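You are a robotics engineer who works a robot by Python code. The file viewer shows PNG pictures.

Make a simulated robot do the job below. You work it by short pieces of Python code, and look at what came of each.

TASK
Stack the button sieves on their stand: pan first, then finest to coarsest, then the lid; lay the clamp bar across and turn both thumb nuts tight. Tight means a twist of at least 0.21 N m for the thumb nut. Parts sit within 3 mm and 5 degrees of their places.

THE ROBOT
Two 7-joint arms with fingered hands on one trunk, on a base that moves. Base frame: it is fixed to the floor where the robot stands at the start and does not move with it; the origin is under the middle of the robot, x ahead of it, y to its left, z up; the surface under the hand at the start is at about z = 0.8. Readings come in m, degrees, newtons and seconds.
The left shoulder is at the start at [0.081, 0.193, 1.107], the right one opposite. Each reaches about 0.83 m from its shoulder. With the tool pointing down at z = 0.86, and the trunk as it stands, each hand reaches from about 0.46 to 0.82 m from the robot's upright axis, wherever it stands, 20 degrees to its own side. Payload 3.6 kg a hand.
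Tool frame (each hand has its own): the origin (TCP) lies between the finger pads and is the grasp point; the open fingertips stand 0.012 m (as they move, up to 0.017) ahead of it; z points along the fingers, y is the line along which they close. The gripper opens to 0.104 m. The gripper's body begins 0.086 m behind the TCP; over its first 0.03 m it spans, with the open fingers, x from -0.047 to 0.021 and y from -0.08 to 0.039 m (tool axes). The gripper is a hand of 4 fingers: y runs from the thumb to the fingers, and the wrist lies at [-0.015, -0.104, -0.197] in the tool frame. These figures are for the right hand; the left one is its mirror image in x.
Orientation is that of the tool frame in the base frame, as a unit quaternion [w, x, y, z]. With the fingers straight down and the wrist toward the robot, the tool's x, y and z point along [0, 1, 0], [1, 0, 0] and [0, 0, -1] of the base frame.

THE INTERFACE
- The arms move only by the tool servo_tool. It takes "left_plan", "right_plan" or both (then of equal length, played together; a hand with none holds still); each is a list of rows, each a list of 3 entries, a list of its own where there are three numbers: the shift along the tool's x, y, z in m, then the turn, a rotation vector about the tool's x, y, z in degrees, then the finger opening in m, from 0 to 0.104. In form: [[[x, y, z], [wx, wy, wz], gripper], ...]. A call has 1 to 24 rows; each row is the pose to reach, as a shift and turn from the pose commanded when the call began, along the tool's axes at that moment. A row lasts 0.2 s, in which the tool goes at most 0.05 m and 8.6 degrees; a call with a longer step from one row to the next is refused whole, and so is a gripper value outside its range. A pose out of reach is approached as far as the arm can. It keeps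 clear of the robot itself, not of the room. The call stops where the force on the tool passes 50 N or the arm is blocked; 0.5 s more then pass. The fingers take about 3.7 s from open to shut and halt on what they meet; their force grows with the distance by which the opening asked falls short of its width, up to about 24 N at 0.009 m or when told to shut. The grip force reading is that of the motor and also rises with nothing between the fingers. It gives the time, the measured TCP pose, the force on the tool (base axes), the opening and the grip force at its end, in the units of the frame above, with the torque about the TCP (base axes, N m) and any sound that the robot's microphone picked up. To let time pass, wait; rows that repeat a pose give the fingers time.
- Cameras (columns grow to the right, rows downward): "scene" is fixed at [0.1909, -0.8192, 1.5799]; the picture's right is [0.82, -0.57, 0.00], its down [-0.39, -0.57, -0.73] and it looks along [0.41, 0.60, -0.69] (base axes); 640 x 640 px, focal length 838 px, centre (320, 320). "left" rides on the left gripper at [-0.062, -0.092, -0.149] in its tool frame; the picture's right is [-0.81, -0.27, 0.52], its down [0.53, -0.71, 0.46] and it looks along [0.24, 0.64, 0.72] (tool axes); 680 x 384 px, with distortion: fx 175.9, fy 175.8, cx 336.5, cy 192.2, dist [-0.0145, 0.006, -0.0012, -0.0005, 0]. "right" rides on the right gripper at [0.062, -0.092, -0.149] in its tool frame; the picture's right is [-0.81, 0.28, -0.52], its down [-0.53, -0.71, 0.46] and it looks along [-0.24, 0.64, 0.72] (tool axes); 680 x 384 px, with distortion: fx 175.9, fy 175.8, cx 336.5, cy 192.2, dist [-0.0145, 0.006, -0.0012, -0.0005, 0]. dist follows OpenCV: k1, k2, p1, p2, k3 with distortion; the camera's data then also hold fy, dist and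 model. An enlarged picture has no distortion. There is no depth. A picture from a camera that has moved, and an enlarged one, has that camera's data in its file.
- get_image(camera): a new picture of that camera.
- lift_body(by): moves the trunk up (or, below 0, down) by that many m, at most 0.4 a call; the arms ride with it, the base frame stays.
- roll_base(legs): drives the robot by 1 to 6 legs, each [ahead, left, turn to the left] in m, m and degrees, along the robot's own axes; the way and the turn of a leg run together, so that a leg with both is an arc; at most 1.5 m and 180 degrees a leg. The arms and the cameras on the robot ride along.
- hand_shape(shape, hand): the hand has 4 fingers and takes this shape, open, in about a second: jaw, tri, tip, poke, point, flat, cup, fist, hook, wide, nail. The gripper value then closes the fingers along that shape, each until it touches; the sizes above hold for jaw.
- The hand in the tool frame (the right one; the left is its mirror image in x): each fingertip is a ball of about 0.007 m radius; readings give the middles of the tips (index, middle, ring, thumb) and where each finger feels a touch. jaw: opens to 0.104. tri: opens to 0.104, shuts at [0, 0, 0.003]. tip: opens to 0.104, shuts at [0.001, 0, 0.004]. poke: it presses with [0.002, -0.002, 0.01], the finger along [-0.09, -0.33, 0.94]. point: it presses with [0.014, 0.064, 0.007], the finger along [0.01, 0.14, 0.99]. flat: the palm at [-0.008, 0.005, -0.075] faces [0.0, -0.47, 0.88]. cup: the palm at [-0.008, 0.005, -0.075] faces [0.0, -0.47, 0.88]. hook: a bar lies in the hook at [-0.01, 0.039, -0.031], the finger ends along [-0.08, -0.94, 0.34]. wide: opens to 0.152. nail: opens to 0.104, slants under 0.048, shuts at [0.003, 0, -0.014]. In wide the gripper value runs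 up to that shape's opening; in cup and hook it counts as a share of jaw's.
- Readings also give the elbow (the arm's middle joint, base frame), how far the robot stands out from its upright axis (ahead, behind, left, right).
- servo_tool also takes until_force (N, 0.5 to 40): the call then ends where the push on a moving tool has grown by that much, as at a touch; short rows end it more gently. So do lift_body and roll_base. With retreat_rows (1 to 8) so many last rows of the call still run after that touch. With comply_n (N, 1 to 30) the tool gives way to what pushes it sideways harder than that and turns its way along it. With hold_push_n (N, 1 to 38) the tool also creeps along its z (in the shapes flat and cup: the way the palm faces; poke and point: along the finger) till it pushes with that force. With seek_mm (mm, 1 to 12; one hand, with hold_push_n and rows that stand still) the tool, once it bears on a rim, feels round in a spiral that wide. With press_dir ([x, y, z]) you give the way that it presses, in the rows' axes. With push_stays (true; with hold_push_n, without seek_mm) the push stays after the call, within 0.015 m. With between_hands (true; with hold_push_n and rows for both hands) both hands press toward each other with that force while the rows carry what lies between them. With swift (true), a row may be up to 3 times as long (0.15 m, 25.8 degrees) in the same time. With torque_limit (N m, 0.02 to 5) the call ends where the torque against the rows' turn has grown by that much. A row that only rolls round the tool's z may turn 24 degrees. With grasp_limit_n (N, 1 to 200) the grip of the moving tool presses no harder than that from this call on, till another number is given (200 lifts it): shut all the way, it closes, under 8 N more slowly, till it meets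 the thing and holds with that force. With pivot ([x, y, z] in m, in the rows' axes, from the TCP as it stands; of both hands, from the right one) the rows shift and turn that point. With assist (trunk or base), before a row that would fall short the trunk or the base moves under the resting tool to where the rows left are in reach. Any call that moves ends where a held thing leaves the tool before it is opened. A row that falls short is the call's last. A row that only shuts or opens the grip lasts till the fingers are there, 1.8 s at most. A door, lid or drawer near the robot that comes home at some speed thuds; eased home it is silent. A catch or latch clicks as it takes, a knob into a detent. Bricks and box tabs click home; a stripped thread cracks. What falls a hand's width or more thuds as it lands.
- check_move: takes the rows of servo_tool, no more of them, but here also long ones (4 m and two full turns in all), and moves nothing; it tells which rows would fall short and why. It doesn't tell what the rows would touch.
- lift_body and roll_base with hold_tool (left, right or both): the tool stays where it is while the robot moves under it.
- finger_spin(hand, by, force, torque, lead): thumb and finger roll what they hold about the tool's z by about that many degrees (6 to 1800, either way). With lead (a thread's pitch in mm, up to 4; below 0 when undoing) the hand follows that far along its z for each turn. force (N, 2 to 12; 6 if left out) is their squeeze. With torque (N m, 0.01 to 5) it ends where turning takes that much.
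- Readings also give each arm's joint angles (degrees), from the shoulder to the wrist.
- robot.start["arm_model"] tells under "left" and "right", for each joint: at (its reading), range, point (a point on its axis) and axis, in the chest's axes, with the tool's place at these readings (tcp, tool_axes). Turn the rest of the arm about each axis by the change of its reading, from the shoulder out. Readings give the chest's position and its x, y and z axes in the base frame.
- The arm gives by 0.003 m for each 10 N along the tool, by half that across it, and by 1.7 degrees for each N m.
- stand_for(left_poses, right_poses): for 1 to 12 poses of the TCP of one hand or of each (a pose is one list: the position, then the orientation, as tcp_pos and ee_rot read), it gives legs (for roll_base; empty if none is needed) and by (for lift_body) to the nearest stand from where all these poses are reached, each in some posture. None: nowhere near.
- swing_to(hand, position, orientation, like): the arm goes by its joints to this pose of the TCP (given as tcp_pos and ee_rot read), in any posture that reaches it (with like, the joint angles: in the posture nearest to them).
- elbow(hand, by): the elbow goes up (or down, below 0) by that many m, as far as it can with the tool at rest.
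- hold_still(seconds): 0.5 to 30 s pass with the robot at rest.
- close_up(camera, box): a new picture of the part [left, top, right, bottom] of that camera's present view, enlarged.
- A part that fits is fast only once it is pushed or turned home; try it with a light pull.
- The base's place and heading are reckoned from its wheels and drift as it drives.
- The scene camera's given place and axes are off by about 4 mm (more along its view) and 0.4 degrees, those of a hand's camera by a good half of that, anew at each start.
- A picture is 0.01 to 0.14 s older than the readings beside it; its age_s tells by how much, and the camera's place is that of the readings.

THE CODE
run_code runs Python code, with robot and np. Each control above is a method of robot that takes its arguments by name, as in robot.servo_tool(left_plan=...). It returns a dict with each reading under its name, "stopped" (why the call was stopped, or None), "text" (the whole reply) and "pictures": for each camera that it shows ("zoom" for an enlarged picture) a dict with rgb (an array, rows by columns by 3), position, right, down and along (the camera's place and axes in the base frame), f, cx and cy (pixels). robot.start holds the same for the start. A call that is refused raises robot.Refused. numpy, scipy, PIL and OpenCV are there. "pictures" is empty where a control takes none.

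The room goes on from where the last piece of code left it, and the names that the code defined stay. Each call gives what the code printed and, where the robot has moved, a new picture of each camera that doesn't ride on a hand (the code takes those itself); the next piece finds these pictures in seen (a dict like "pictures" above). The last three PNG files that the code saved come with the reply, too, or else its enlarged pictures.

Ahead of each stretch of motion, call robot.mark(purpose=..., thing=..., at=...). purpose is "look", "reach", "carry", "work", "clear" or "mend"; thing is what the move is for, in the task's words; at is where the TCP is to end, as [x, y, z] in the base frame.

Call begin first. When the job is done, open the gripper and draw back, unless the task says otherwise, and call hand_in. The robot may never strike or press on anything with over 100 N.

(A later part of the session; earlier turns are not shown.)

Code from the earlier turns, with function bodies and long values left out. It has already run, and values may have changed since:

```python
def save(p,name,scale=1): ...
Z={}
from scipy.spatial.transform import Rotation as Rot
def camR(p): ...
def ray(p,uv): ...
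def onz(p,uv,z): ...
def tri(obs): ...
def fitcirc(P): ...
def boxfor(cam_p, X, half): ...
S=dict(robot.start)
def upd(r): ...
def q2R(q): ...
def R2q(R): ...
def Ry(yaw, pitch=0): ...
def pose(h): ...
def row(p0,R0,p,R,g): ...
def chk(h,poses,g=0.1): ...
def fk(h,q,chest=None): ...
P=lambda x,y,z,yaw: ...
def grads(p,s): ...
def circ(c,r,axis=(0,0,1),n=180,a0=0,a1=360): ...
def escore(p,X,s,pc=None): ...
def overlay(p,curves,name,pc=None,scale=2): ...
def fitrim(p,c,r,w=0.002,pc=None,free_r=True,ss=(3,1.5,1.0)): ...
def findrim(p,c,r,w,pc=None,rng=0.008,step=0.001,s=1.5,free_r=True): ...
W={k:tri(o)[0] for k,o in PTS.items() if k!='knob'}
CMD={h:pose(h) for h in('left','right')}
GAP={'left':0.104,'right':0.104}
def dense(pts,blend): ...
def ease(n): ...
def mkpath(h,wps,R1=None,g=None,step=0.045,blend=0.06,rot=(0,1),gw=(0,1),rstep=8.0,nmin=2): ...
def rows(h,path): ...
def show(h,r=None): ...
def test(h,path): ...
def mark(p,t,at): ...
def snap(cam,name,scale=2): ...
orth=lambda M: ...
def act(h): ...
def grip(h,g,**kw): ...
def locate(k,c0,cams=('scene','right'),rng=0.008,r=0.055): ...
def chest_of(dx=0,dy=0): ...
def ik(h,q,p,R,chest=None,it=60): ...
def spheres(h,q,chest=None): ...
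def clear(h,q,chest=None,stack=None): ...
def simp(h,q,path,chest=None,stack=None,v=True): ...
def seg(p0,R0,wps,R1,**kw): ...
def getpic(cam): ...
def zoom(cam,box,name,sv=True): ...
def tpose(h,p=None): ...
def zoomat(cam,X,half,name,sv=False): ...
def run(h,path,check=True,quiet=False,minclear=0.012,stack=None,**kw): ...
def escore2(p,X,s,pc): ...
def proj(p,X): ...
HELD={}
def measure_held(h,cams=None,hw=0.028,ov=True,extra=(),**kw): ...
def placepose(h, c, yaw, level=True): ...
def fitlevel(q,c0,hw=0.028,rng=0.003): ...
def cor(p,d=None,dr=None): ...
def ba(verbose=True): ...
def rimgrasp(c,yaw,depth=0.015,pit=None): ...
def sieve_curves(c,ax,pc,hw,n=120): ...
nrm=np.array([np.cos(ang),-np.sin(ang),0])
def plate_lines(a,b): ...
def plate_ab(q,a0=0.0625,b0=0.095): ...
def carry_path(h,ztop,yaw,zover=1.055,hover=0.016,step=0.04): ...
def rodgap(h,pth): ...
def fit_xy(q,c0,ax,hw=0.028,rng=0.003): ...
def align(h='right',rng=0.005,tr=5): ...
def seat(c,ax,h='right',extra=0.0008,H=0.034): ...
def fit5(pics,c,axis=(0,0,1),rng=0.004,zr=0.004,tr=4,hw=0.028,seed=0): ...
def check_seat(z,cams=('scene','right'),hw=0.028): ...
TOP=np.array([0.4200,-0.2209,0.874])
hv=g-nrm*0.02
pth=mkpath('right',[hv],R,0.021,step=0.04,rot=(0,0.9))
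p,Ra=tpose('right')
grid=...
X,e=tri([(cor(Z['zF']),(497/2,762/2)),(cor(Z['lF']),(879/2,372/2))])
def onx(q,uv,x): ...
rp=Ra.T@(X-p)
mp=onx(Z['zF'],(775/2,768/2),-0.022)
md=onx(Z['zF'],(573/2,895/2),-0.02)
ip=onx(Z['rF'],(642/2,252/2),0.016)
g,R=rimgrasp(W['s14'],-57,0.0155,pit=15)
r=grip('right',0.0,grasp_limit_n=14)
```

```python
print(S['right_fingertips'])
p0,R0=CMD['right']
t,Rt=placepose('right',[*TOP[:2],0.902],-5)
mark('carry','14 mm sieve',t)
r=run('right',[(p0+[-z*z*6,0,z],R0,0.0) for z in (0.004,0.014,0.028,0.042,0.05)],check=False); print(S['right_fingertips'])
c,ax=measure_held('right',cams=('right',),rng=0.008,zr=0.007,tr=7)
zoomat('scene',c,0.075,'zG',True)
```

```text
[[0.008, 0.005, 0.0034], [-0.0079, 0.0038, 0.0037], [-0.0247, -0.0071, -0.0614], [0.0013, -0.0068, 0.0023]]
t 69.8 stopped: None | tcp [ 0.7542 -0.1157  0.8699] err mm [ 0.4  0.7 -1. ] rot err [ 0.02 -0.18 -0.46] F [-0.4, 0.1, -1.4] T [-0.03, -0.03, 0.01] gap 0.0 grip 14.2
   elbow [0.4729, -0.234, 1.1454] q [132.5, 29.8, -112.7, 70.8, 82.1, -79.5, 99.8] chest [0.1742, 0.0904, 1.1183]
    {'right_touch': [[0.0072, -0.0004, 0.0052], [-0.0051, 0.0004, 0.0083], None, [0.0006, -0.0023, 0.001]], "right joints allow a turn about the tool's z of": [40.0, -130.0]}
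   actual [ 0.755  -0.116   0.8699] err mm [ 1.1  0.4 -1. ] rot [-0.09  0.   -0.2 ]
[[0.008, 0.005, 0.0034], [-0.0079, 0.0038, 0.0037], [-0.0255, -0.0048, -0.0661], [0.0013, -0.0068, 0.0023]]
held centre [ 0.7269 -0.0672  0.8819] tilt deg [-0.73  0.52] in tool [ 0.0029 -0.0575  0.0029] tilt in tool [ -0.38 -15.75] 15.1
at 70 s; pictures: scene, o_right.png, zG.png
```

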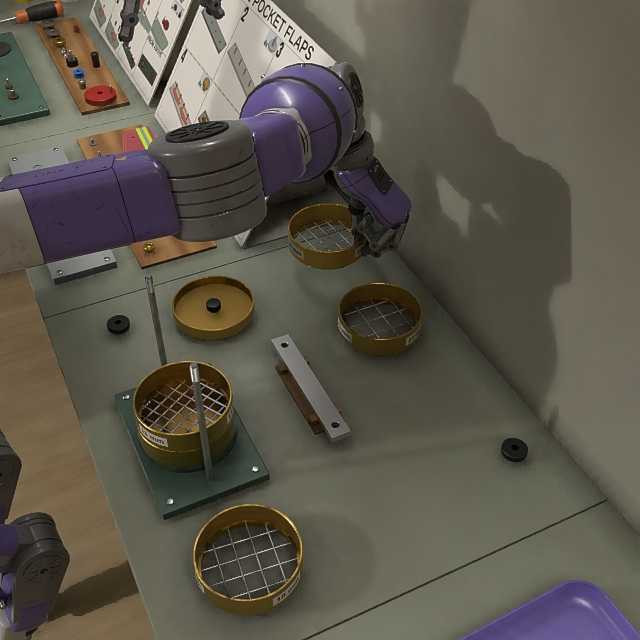

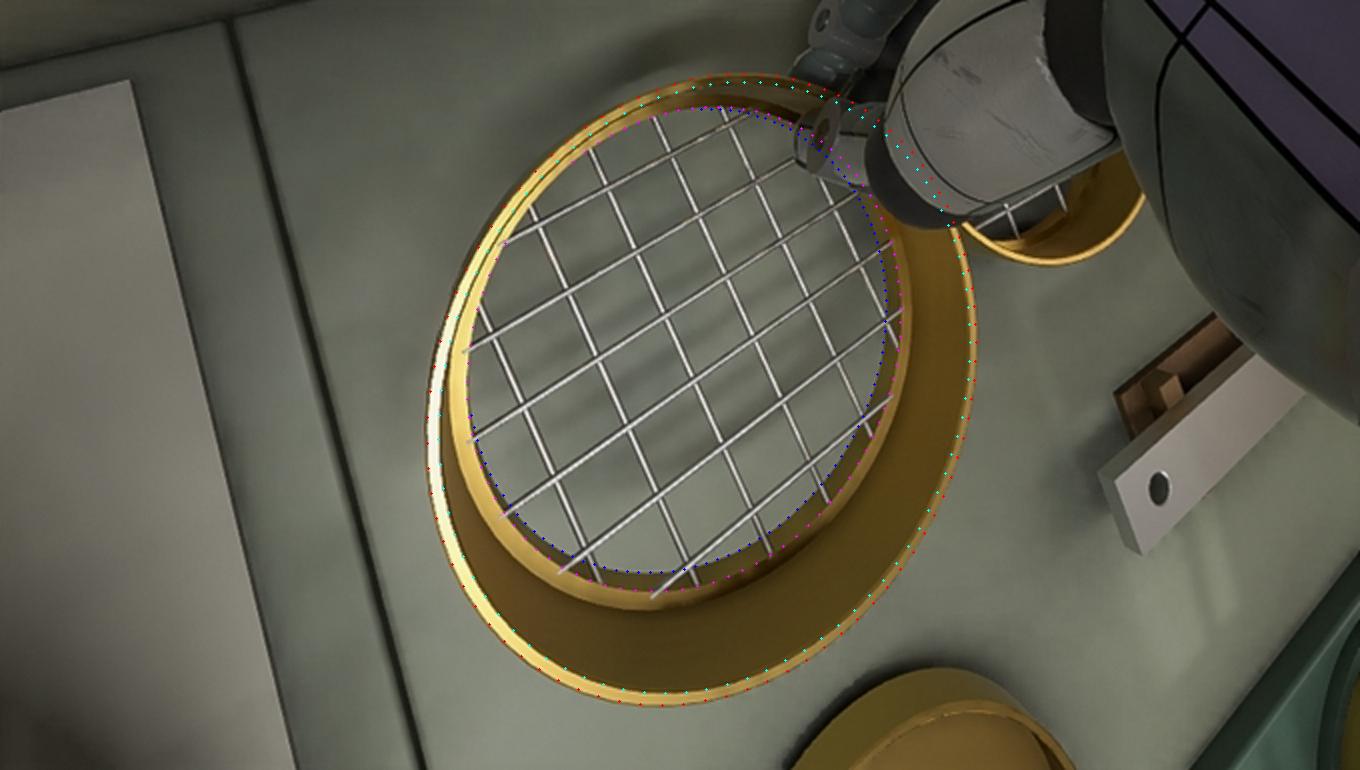

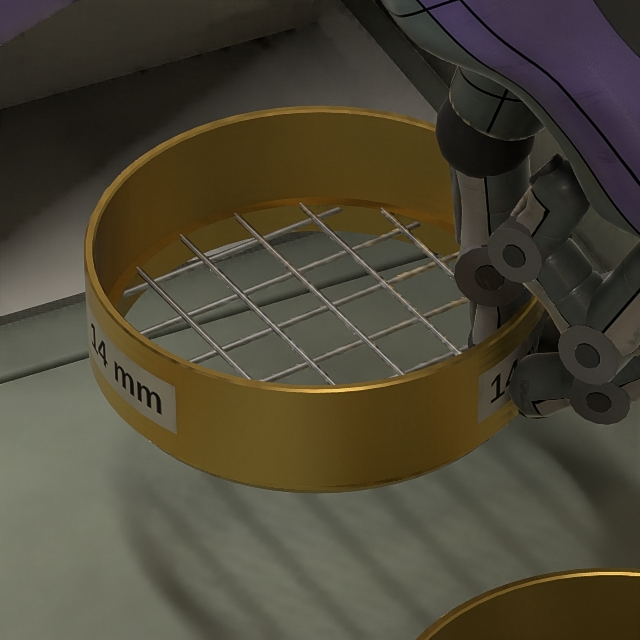

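```python
def carry_path(h,ztop,yaw,zover=1.065,hover=0.015,step=0.036):
    p0,R0=CMD[h]
    ov_,Rt=placepose(h,[*TOP[:2],zover],yaw); hv,_=placepose(h,[*TOP[:2],ztop+hover],yaw)
    first=[np.r_[p0[:2],0.885]] if p0[2]<0.86 else []
    return mkpath(h,first+[np.r_[(p0*0.42+ov_*0.58)[:2],ov_[2]+0.006],ov_+[0,0,0.005],hv],Rt,step=step,blend=0.045,rot=(0.12,0.66))
pth=carry_path('right',0.902,0); print(len(pth),rodgap('right',pth))
assert rodgap('right',pth)>0.0115
r=run('right',pth); c,ax=align()
```

```text
17 0.011355025240450995
Traceback (most recent call last):
  File "code59", line 8, in <module>
    assert rodgap('right',pth)>0.0115
           ^^^^^^^^^^^^^^^^^^^^^^^^^^
AssertionError
at 70 s; pictures: none, as the robot has not moved
```

```python
pth=carry_path('right',0.902,0,zover=1.07); print(len(pth),rodgap('right',pth)); print(np.array([p+R@HELD['right'][0] for p,R,_ in pth]))
print([np.linalg.norm((TOP-W[k])[:2])-0.059 for k in('rodL_top','rodR_top')])
if rodgap('right',pth)>0.011:
    r=run('right',pth); c,ax=align()
```

```text
17 0.011566221832513018
[[ 0.7189 -0.0703  0.891 ]
 [ 0.7036 -0.0762  0.9092]
 [ 0.6802 -0.0855  0.9355]
 [ 0.6525 -0.0981  0.9618]
 [ 0.6253 -0.1114  0.9882]
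 [ 0.5988 -0.1253  1.0145]
 [ 0.5729 -0.1397  1.0409]
 [ 0.5446 -0.1558  1.0633]
 [ 0.5112 -0.1744  1.0744]
 [ 0.477  -0.1941  1.0754]
 [ 0.4439 -0.2117  1.0724]
 [ 0.4221 -0.2201  1.0479]
 [ 0.42   -0.2209  1.0128]
 [ 0.42   -0.2209  0.9775]
 [ 0.42   -0.2209  0.9447]
 [ 0.42   -0.2209  0.9246]
 [ 0.42   -0.2209  0.917 ]]
[np.float64(0.0120208541826487), np.float64(0.014108435277907727)]
t 73.6 stopped: None | tcp [ 0.4771 -0.2233  0.9035] err mm [ 1.   0.6 -0.7] rot err [-0.01 -0.07  0.14] F [-1.1, -0.3, -0.9] T [-0.03, -0.07, -0.03] gap 0.0 grip 13.5
   elbow [0.2035, -0.414, 1.1048] q [135.5, 93.7, -99.8, 137.2, 76.8, -78.0, 45.1] chest [0.1725, 0.0914, 1.12]
    {'right_touch': [[0.0078, -0.0001, 0.0045], [-0.0072, -0.0008, 0.0085], None, [-0.0007, -0.003, 0.0012]], "right joints allow a turn about the tool's z of": [130.0, -210.0]}
   actual [ 0.4775 -0.2239  0.9036] err mm [ 1.4 -0.  -0.6] rot [-0.04  0.01  0.21]
in tool [ 0.0055 -0.0575  0.0034] [  1.6 -16.7] tilt [-1.  2.] scores 14.4 (2.7, 2.8) 10.3
skirt off: hand raw [1.8 1.2 8. ] hand registered [1.3 2.3 8. ] scene [2.6 2.2 8. ]
at 74 s; pictures: scene, o_hand.png, o_scene.png
```

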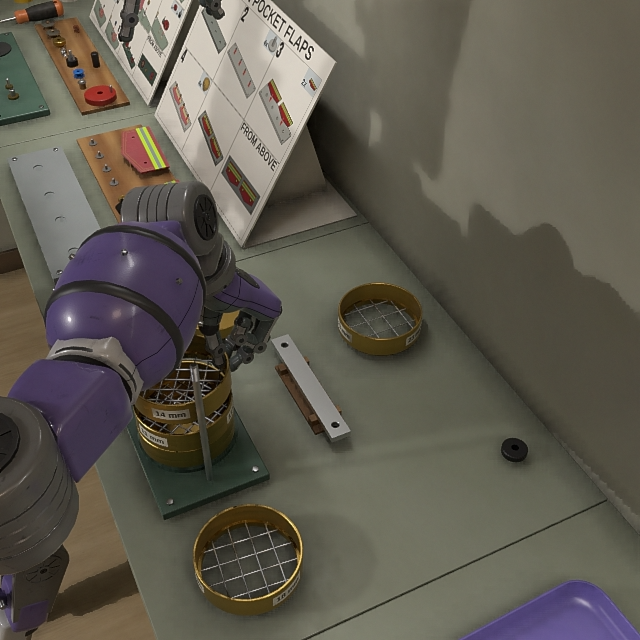

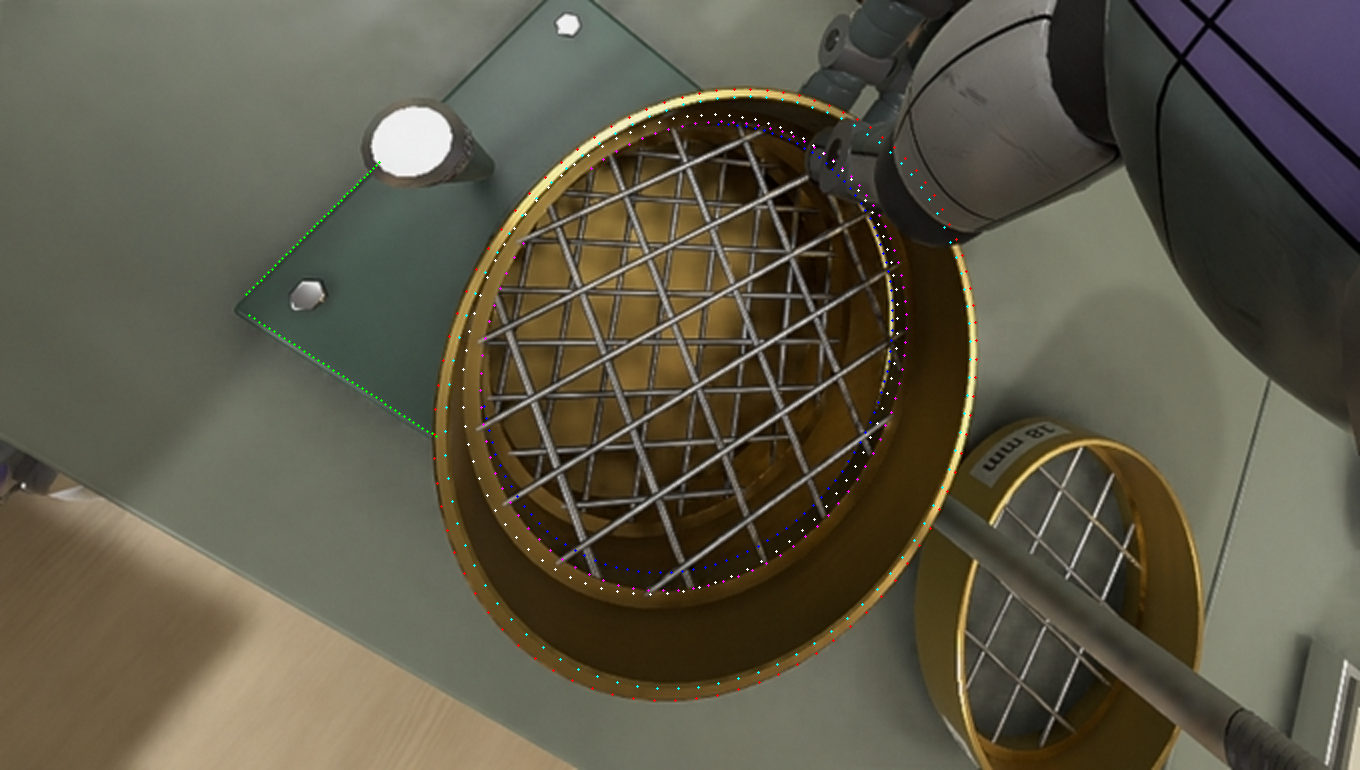

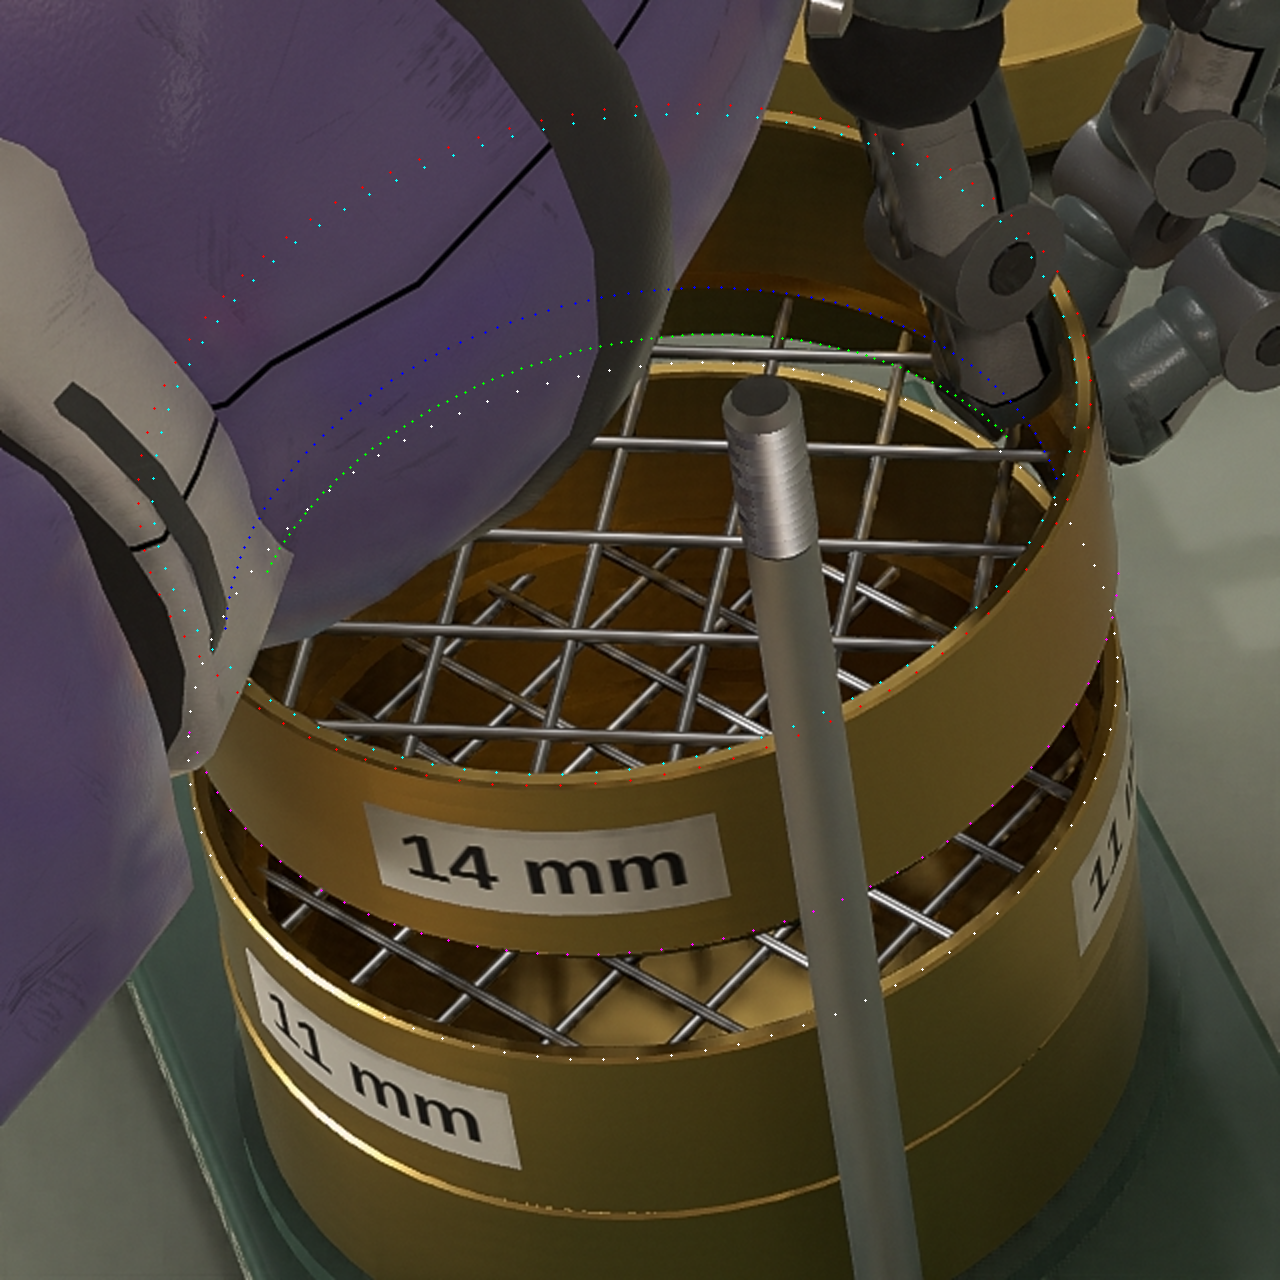

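```python
def seat(c,ax,h='right',extra=0.0006,H=0.034):
    sk=c-H*ax; off=sk-TOP; p0,R0=CMD[h]; d=np.r_[-off[:2],0]; dz=off[2]+0.006+extra
    rv=np.cross(ax,[0,0,1.])*0.8; arm=tpose(h)[0]-sk; pth=[]
    for a,z in((0.6,0.08),(1,0.25),(1,0.48),(1,0.7),(1,0.87),(1,1)):
        Q=Rot.from_rotvec(rv*a).as_matrix(); pth.append((p0+Q@arm-arm+d*a+[0,0,-dz*z],Q@R0,GAP[h]))
    return run(h,pth,check=False)
r=seat(c+[-0.0002,-0.0002,0.0004],ax); c,ax=align()
```

```text
t 75.1 stopped: None | tcp [ 0.4747 -0.2256  0.8891] err mm [0.1 0.9 0.8] rot err [-0.04 -0.1   0.24] F [0.5, 0.1, 0.3] T [-0.02, -0.04, -0.01] gap 0.0002 grip 14.1
   elbow [0.1971, -0.4142, 1.1051] q [133.5, 95.0, -101.1, 136.3, 76.4, -74.8, 43.5] chest [0.1724, 0.0914, 1.12]
    {'right_touch': [[0.0073, -0.0002, 0.0038], [-0.0082, -0.0004, 0.007], None, [-0.0005, -0.0022, 0.0001]], "right joints allow a turn about the tool's z of": [130.0, -210.0]}
   actual [ 0.476  -0.2265  0.8891] err mm [1.3 0.  0.8] rot [ 0.01 -0.03  0.26]
in tool [ 0.0056 -0.0572  0.0008] [  0.5 -14.1] tilt [ 2.4 -0.7] scores 14.4 (3.0, 3.1) 9.3
skirt off: hand raw [-0.6 -0.2 -3.3] hand registered [-1.8  0.3 -3.3] scene [-1.   0.3 -3.3]
at 75 s; pictures: scene, o_hand.png, o_scene.png
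```

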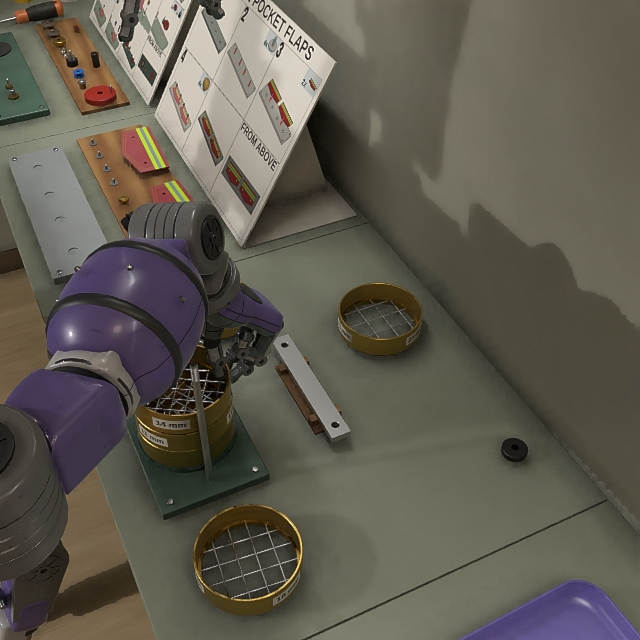

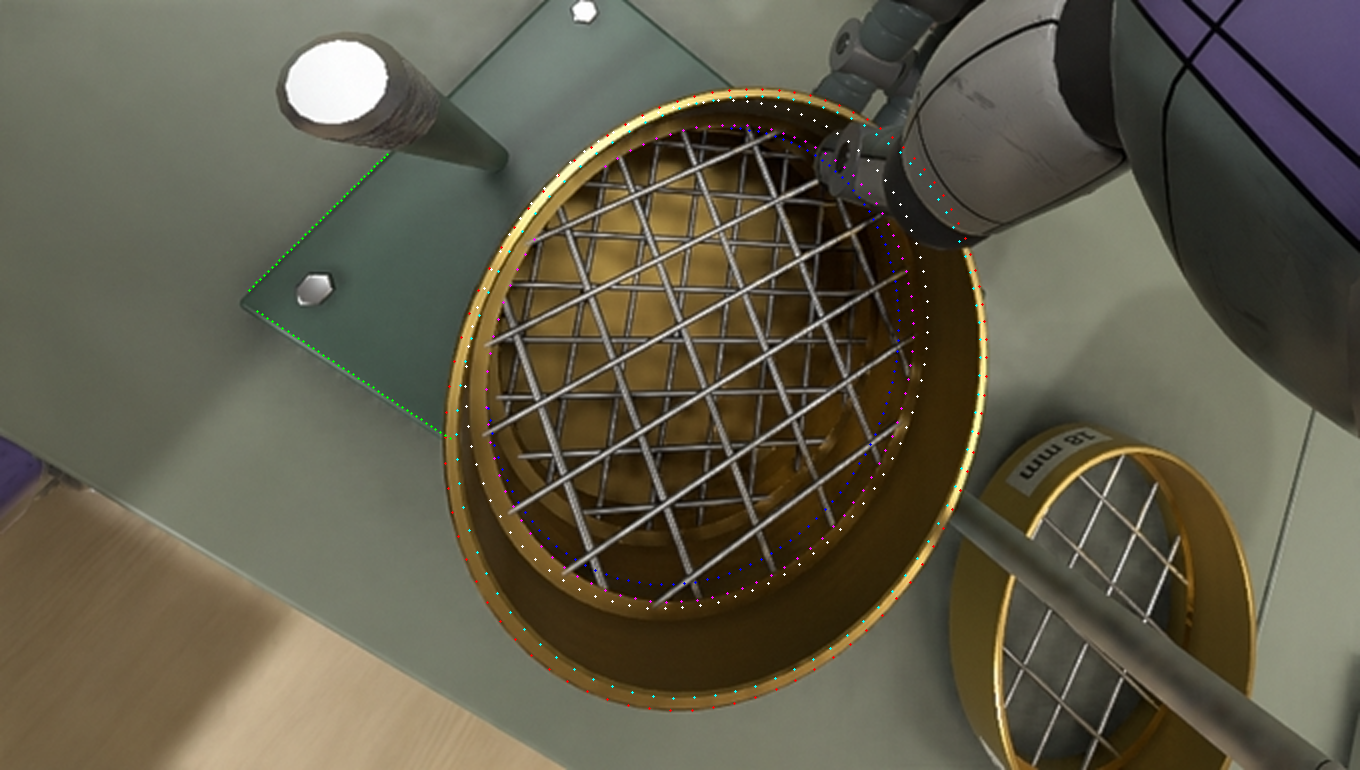

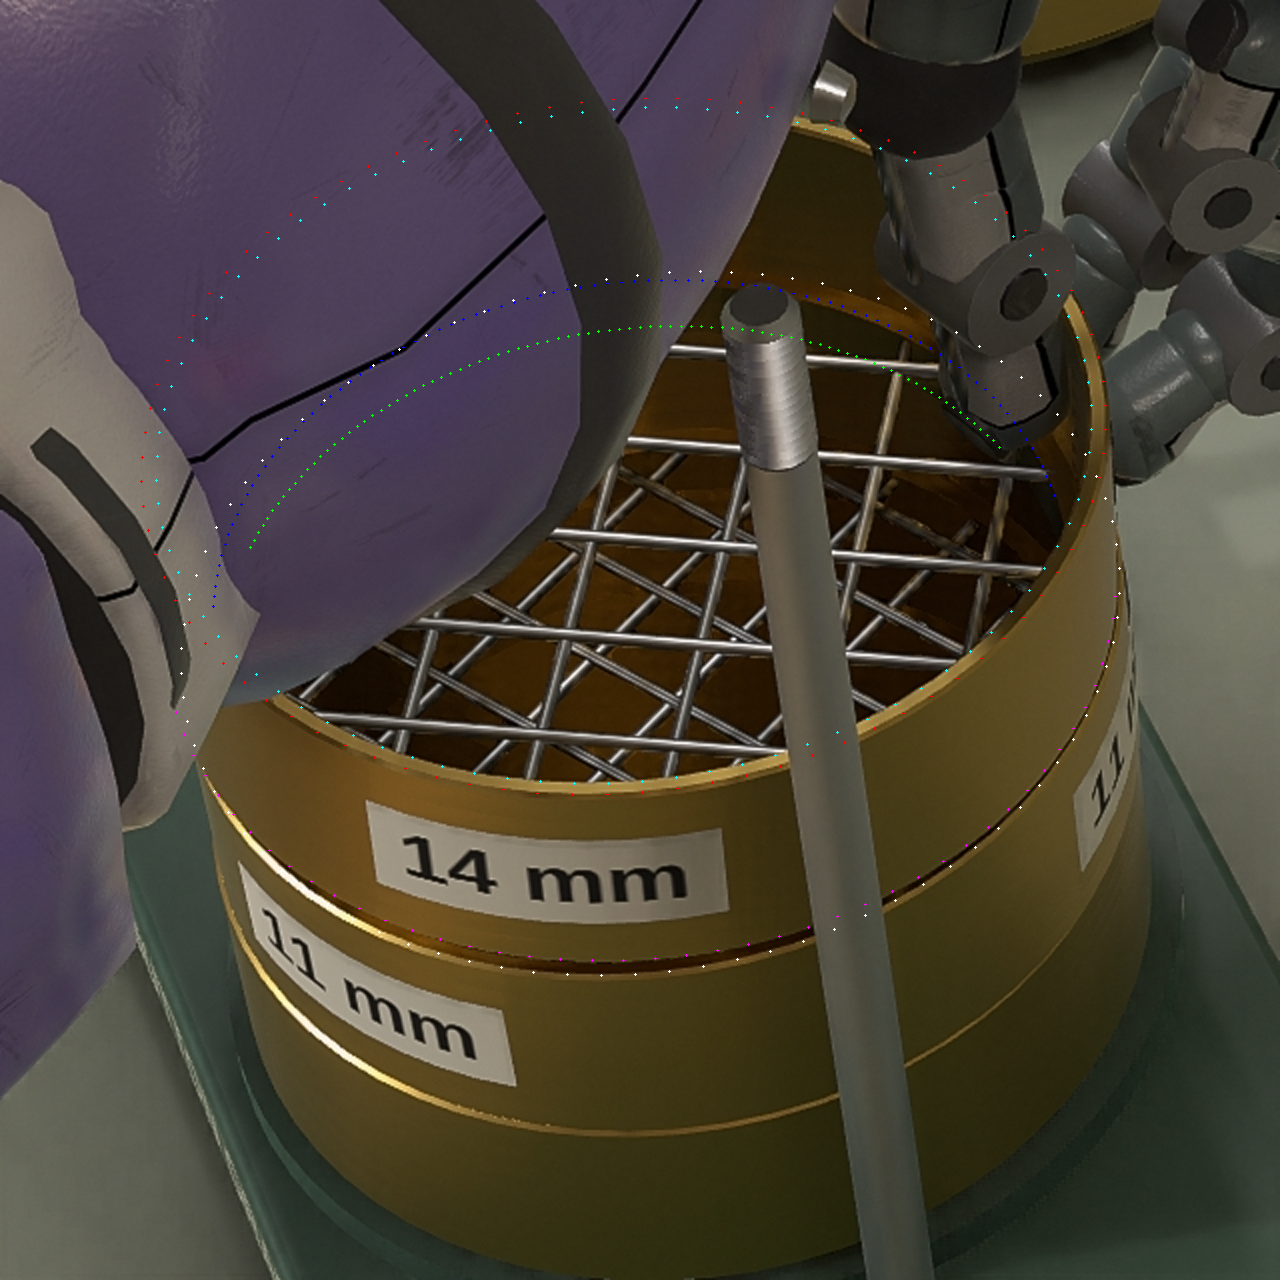

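```python
p0,R0=CMD['right']
Q=lambda a:Rot.from_rotvec(np.radians([0,-a,0])).as_matrix()
r=run('right',[(p0+[0.001,-0.0001,0],Q(0.3)@R0,0.0),(p0+[0.0018,-0.0002,0],Q(0.8)@R0,0.0),(p0+[0.0018,-0.0002,-0.0004],Q(1.5)@R0,0.0)],check=False); c,ax=align()
```

```text
t 76.0 stopped: None | tcp [ 0.4757 -0.2265  0.8893] err mm [-0.7  0.2  1.4] rot err [-0.05  0.24  0.15] F [-0.8, 0.0, 0.6] T [-0.01, -0.08, 0.03] gap 0.0007 grip 13.9
   elbow [0.1913, -0.4143, 1.1045] q [133.3, 95.7, -101.1, 136.8, 75.4, -73.8, 43.5] chest [0.1723, 0.0915, 1.12]
    {'right_touch': [[0.0074, -0.0001, 0.0034], [-0.0068, -0.0002, 0.008], None, [-0.0009, -0.0027, 0.0018]], "right joints allow a turn about the tool's z of": [120.0, -210.0]}
   actual [ 0.477  -0.2269  0.8889] err mm [ 0.5 -0.2  0.9] rot [0.11 0.18 0.23]
in tool [ 0.0061 -0.0574  0.0017] [  0.9 -15.1] tilt [ 0.2 -0.4] scores 13.8 (3.0, 3.2) 9.2
skirt off: hand raw [ 1.  -0.2 -5.6] hand registered [-0.3 -0.1 -5.6] scene [ 0.8  0.1 -5.6]
at 76 s; pictures: scene, o_hand.png, o_scene.png
```

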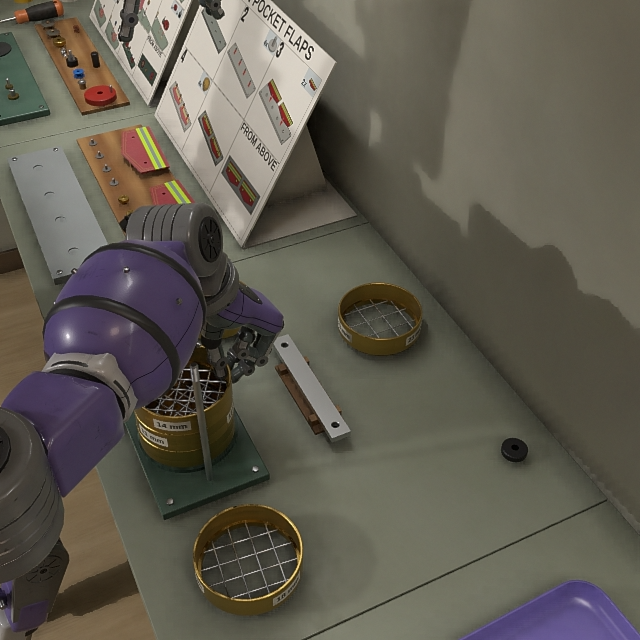

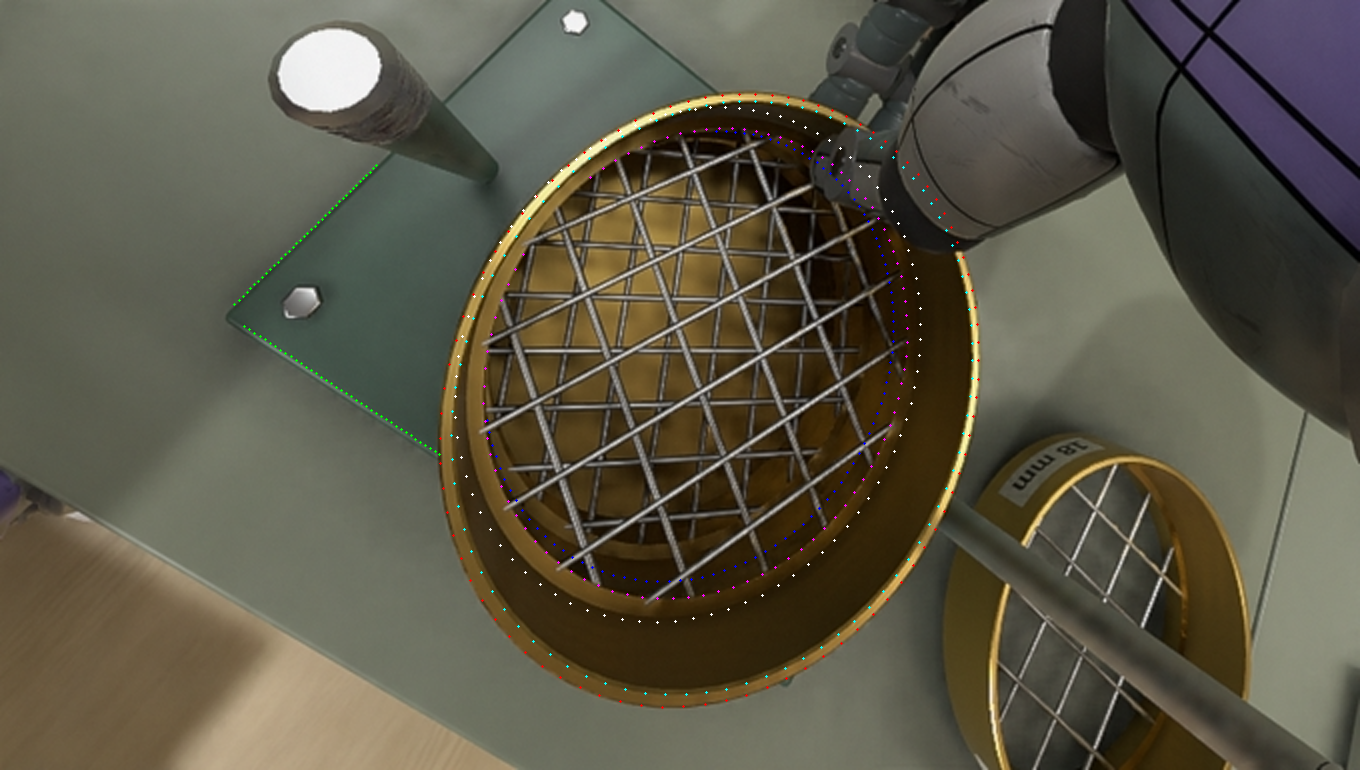

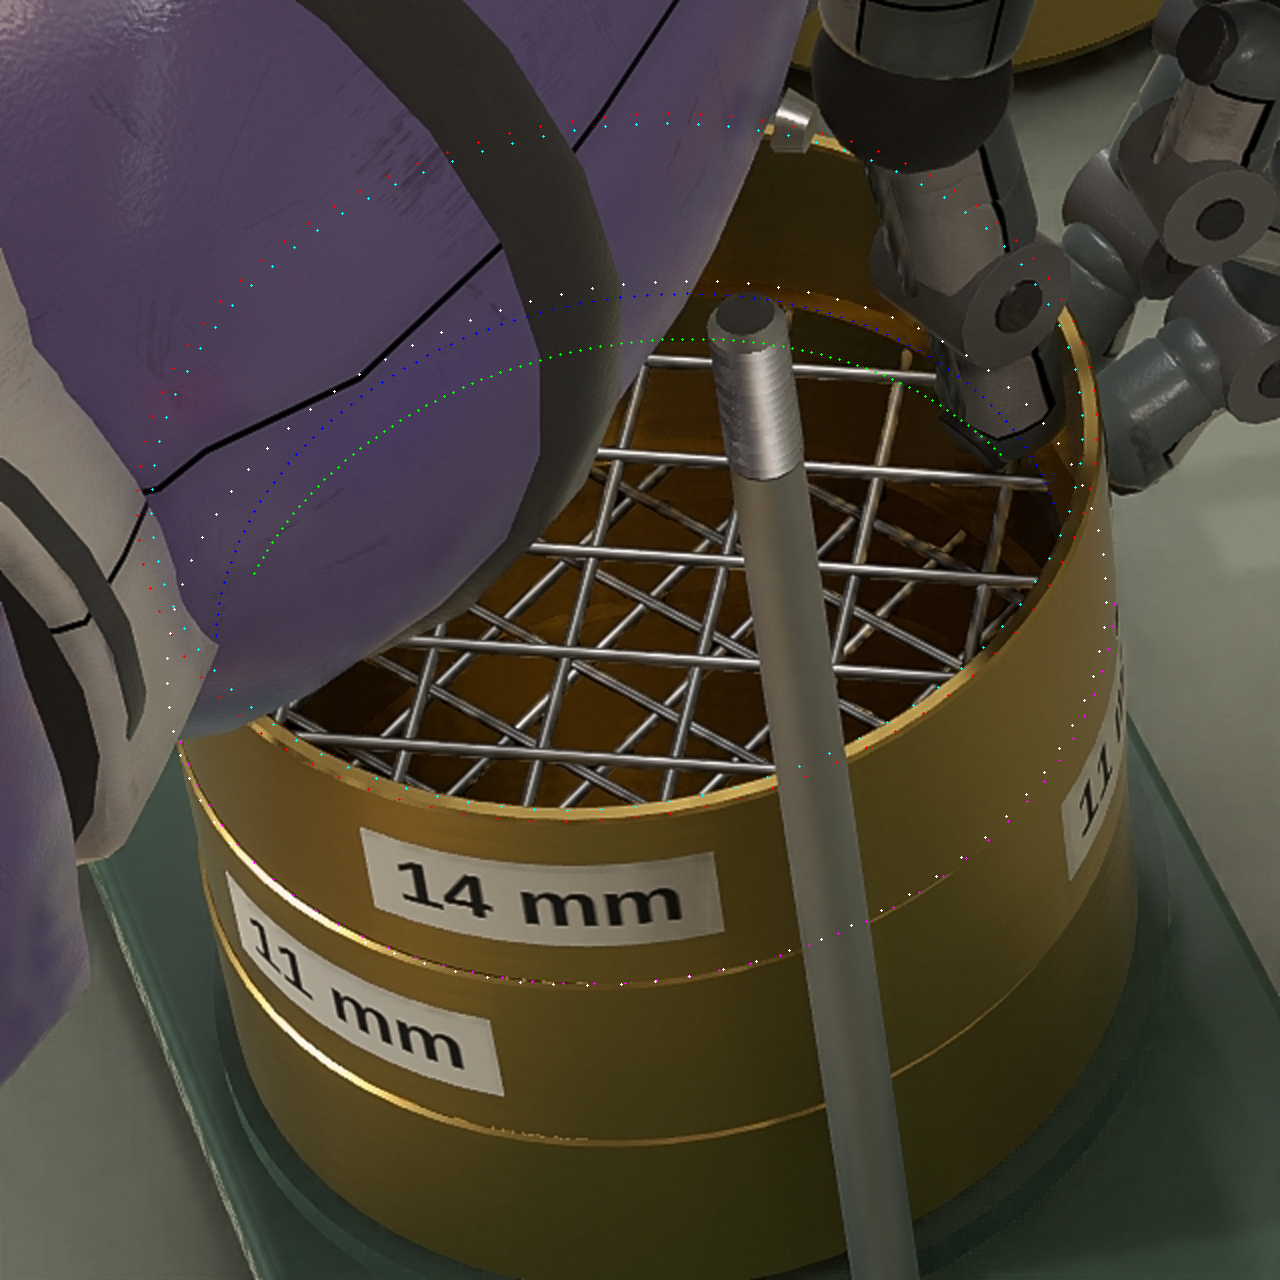

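```python
mark('clear','14 mm sieve',CMD['right'][0]+[0,0,0.08])
r=grip('right',0.023)
o=check_seat(0.902,cams=('scene','right'))
_clear0=clear
def clear(h,q,chest=None,stack=None):
    m=_clear0(h,q,chest,stack)
    if HANDCHK[0]:
        p,R,_,_=fk(h,q,chest); s=1 if h=='right' else -1
        for x,y,z,r_ in((-0.012,-0.01,-0.09,0.036),(-0.012,0.015,-0.07,0.036),(-0.012,0.025,-0.035,0.032),(0,0.025,-0.005,0.02),(0,-0.02,0,0.01),(0,-0.028,-0.025,0.012),(0.003,-0.035,-0.06,0.02)):
            c=p+R@np.array([s*x,y,z])
            for k in('rodL_top','rodR_top'):
                t=W[k]; m=min(m,np.hypot(np.linalg.norm((c-t)[:2]),max(0,c[2]-t[2]))-r_-0.004)
    return m
HANDCHK=[True]
p0,R0=CMD['right']
g,R=rimgrasp(W['s18'],0,0.0155,pit=16)
pth=mkpath('right',[p0+[0.005,0,0.075],[0.495,-0.33,0.965],np.r_[g[:2],0.95],g],R,step=0.036,blend=0.04)
test('right',pth); simp('right',S['right_joint angles'],pth,stack=0.902)
```

```text
t 77.4 stopped: None | tcp [ 0.4767 -0.2254  0.8883] err mm [0.3 1.3 0.4] rot err [-0.05  0.24  0.15] F [0.6, -0.3, -0.9] T [0.03, -0.01, -0.02] gap 0.0235 grip 0.1
   elbow [0.1936, -0.4159, 1.1025] q [133.1, 95.5, -101.2, 136.8, 75.1, -73.6, 43.7] chest [0.1724, 0.0915, 1.12]
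    {'left_mean force': [0.06, 0.17, 0.0], 'right_mean force': [-0.26, -0.35, 0.45], "right joints allow a turn about the tool's z of": [120.0, -210.0]}
   actual [ 0.4774 -0.2258  0.8871] err mm [ 1.   1.  -0.8] rot [0.01 0.21 0.27]
scene free [-0.3 -3.3  3.1] [-0.1  1.1] 9.72 | level [ 1.1 -0.1  0. ] 9.74
right free [ 1.  -0.1 -0.8] [-0.1 -0.1] 13.75 | level [1.2 0.1 0. ] 12.55
13 rows: every row is in reach
right fingertips at the last pose, as now bent (base frame): [[0.463, -0.396, 0.812], [0.463, -0.414, 0.812], [0.455, -0.43, 0.877], [0.428, -0.405, 0.823]]
   end [ 0.447 -0.406  0.821] q [ 135.  110. -112.  111.   81.  -61.    3.] elbow [ 0.115 -0.404  1.081] min clear 0.032 max err 0.0001
at 77 s; pictures: scene, o_scene.png, o_right.png
```

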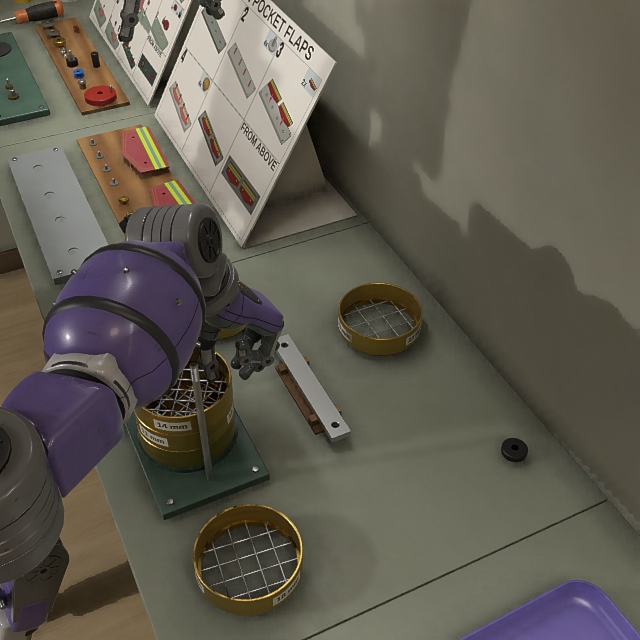

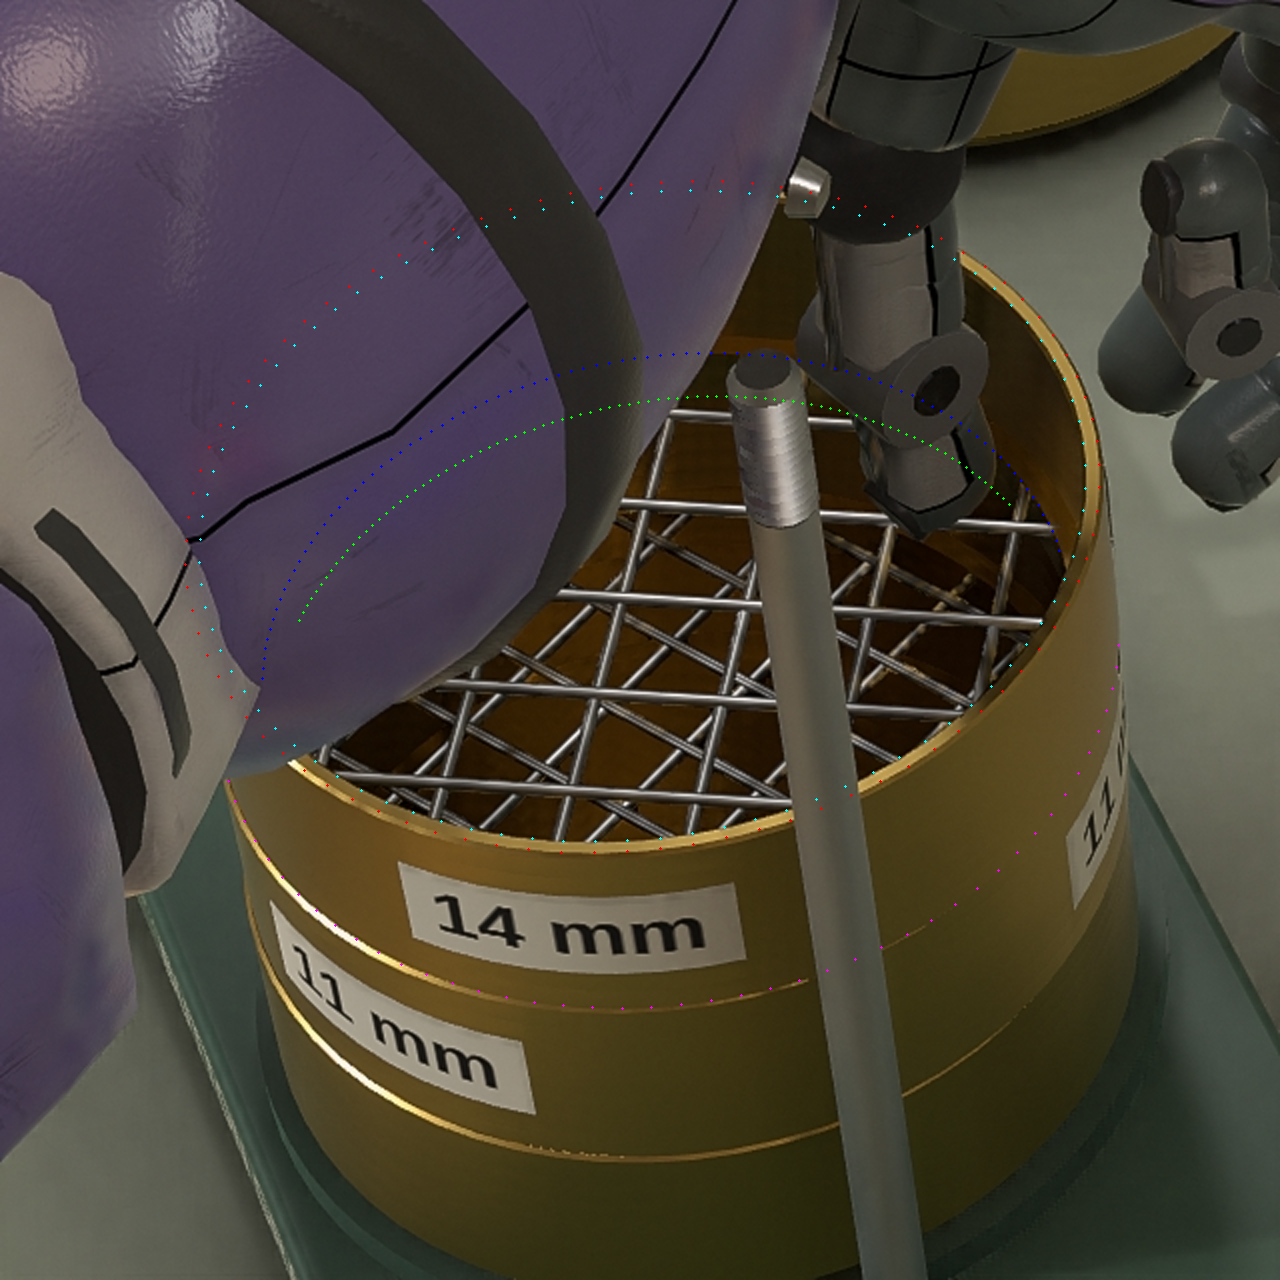

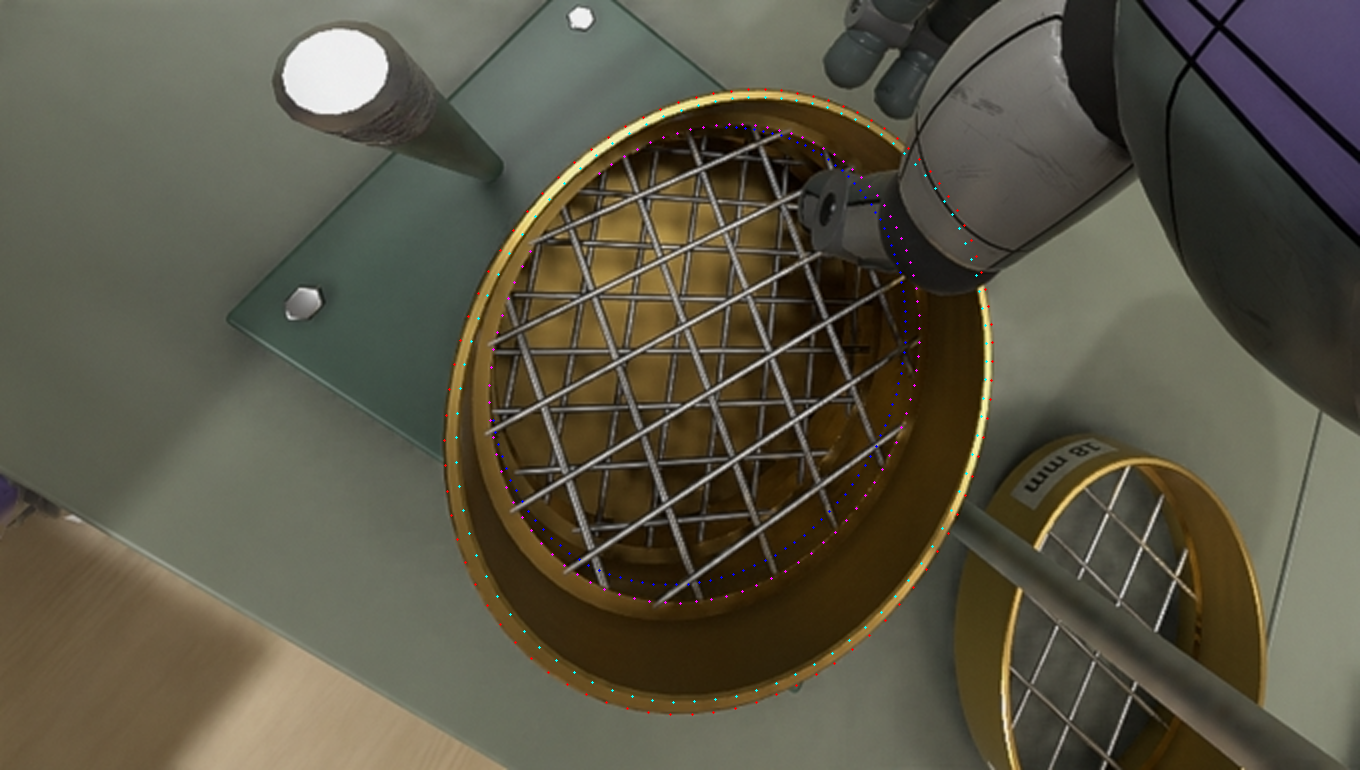

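```python
TOP=np.array([0.4211,-0.2210,0.902])
mark('reach','18 mm sieve',g)
r=run('right',pth,stack=0.902)
assert np.linalg.norm(r['right_contact_force'])<3.5
r=grip('right',0.0,grasp_limit_n=14); print(S['right_fingertips'])
HELD['right']=(R.T@(W['s18']-g),R.T@[0,0,1.])
c,ax=measure_held('right',cams=('right',))
```

```text
t 80.4 stopped: None | tcp [ 0.448  -0.4047  0.822 ] err mm [0.8 1.  1.2] rot err [0.18 0.1  0.14] F [-0.4, 0.6, 1.1] T [0.0, 0.01, 0.0] gap 0.0236 grip 0.0
   elbow [0.1157, -0.4035, 1.0831] q [132.8, 110.3, -110.0, 111.4, 82.2, -61.2, 2.8] chest [0.1725, 0.0915, 1.1197]
    {"right joints allow a turn about the tool's z of": [160.0, -170.0]}
   actual [ 0.4468 -0.4064  0.8224] err mm [-0.4 -0.7  1.5] rot [0.19 0.13 0.33]
t 82.3 stopped: None | tcp [ 0.4478 -0.4049  0.8217] err mm [0.6 0.8 0.9] rot err [0.26 0.02 0.13] F [0.1, -0.3, 0.0] T [0.02, -0.04, 0.0] gap 0.0001 grip 13.7
   elbow [0.1118, -0.4056, 1.0812] q [132.9, 110.4, -110.0, 111.5, 82.1, -61.0, 2.7] chest [0.1725, 0.0914, 1.1197]
    {'left_mean force': [0.03, -0.07, 0.0], 'right_mean force': [0.29, -0.02, 0.03], 'right_touch': [[0.0077, -0.0005, 0.0055], [-0.007, 0.0005, 0.0073], None, [-0.0003, -0.003, 0.0012]], "right joints allow a turn about the tool's z of": [160.0, -170.0]}
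   actual [ 0.4467 -0.4049  0.823 ] err mm [-0.5  0.8  2.2] rot [ 0.22 -0.06  0.21]
[[0.0089, 0.0033, 0.0035], [-0.0097, 0.0038, 0.0023], [-0.0251, -0.0055, -0.0604], [0.0, -0.008, 0.0017]]
held centre [ 0.3899 -0.4056  0.8352] tilt deg [-0.15 -0.18] in tool [-0.0004 -0.058   0.0039] tilt in tool [  0.04 -16.09] 13.5
at 82 s; pictures: scene, o_right.png
```

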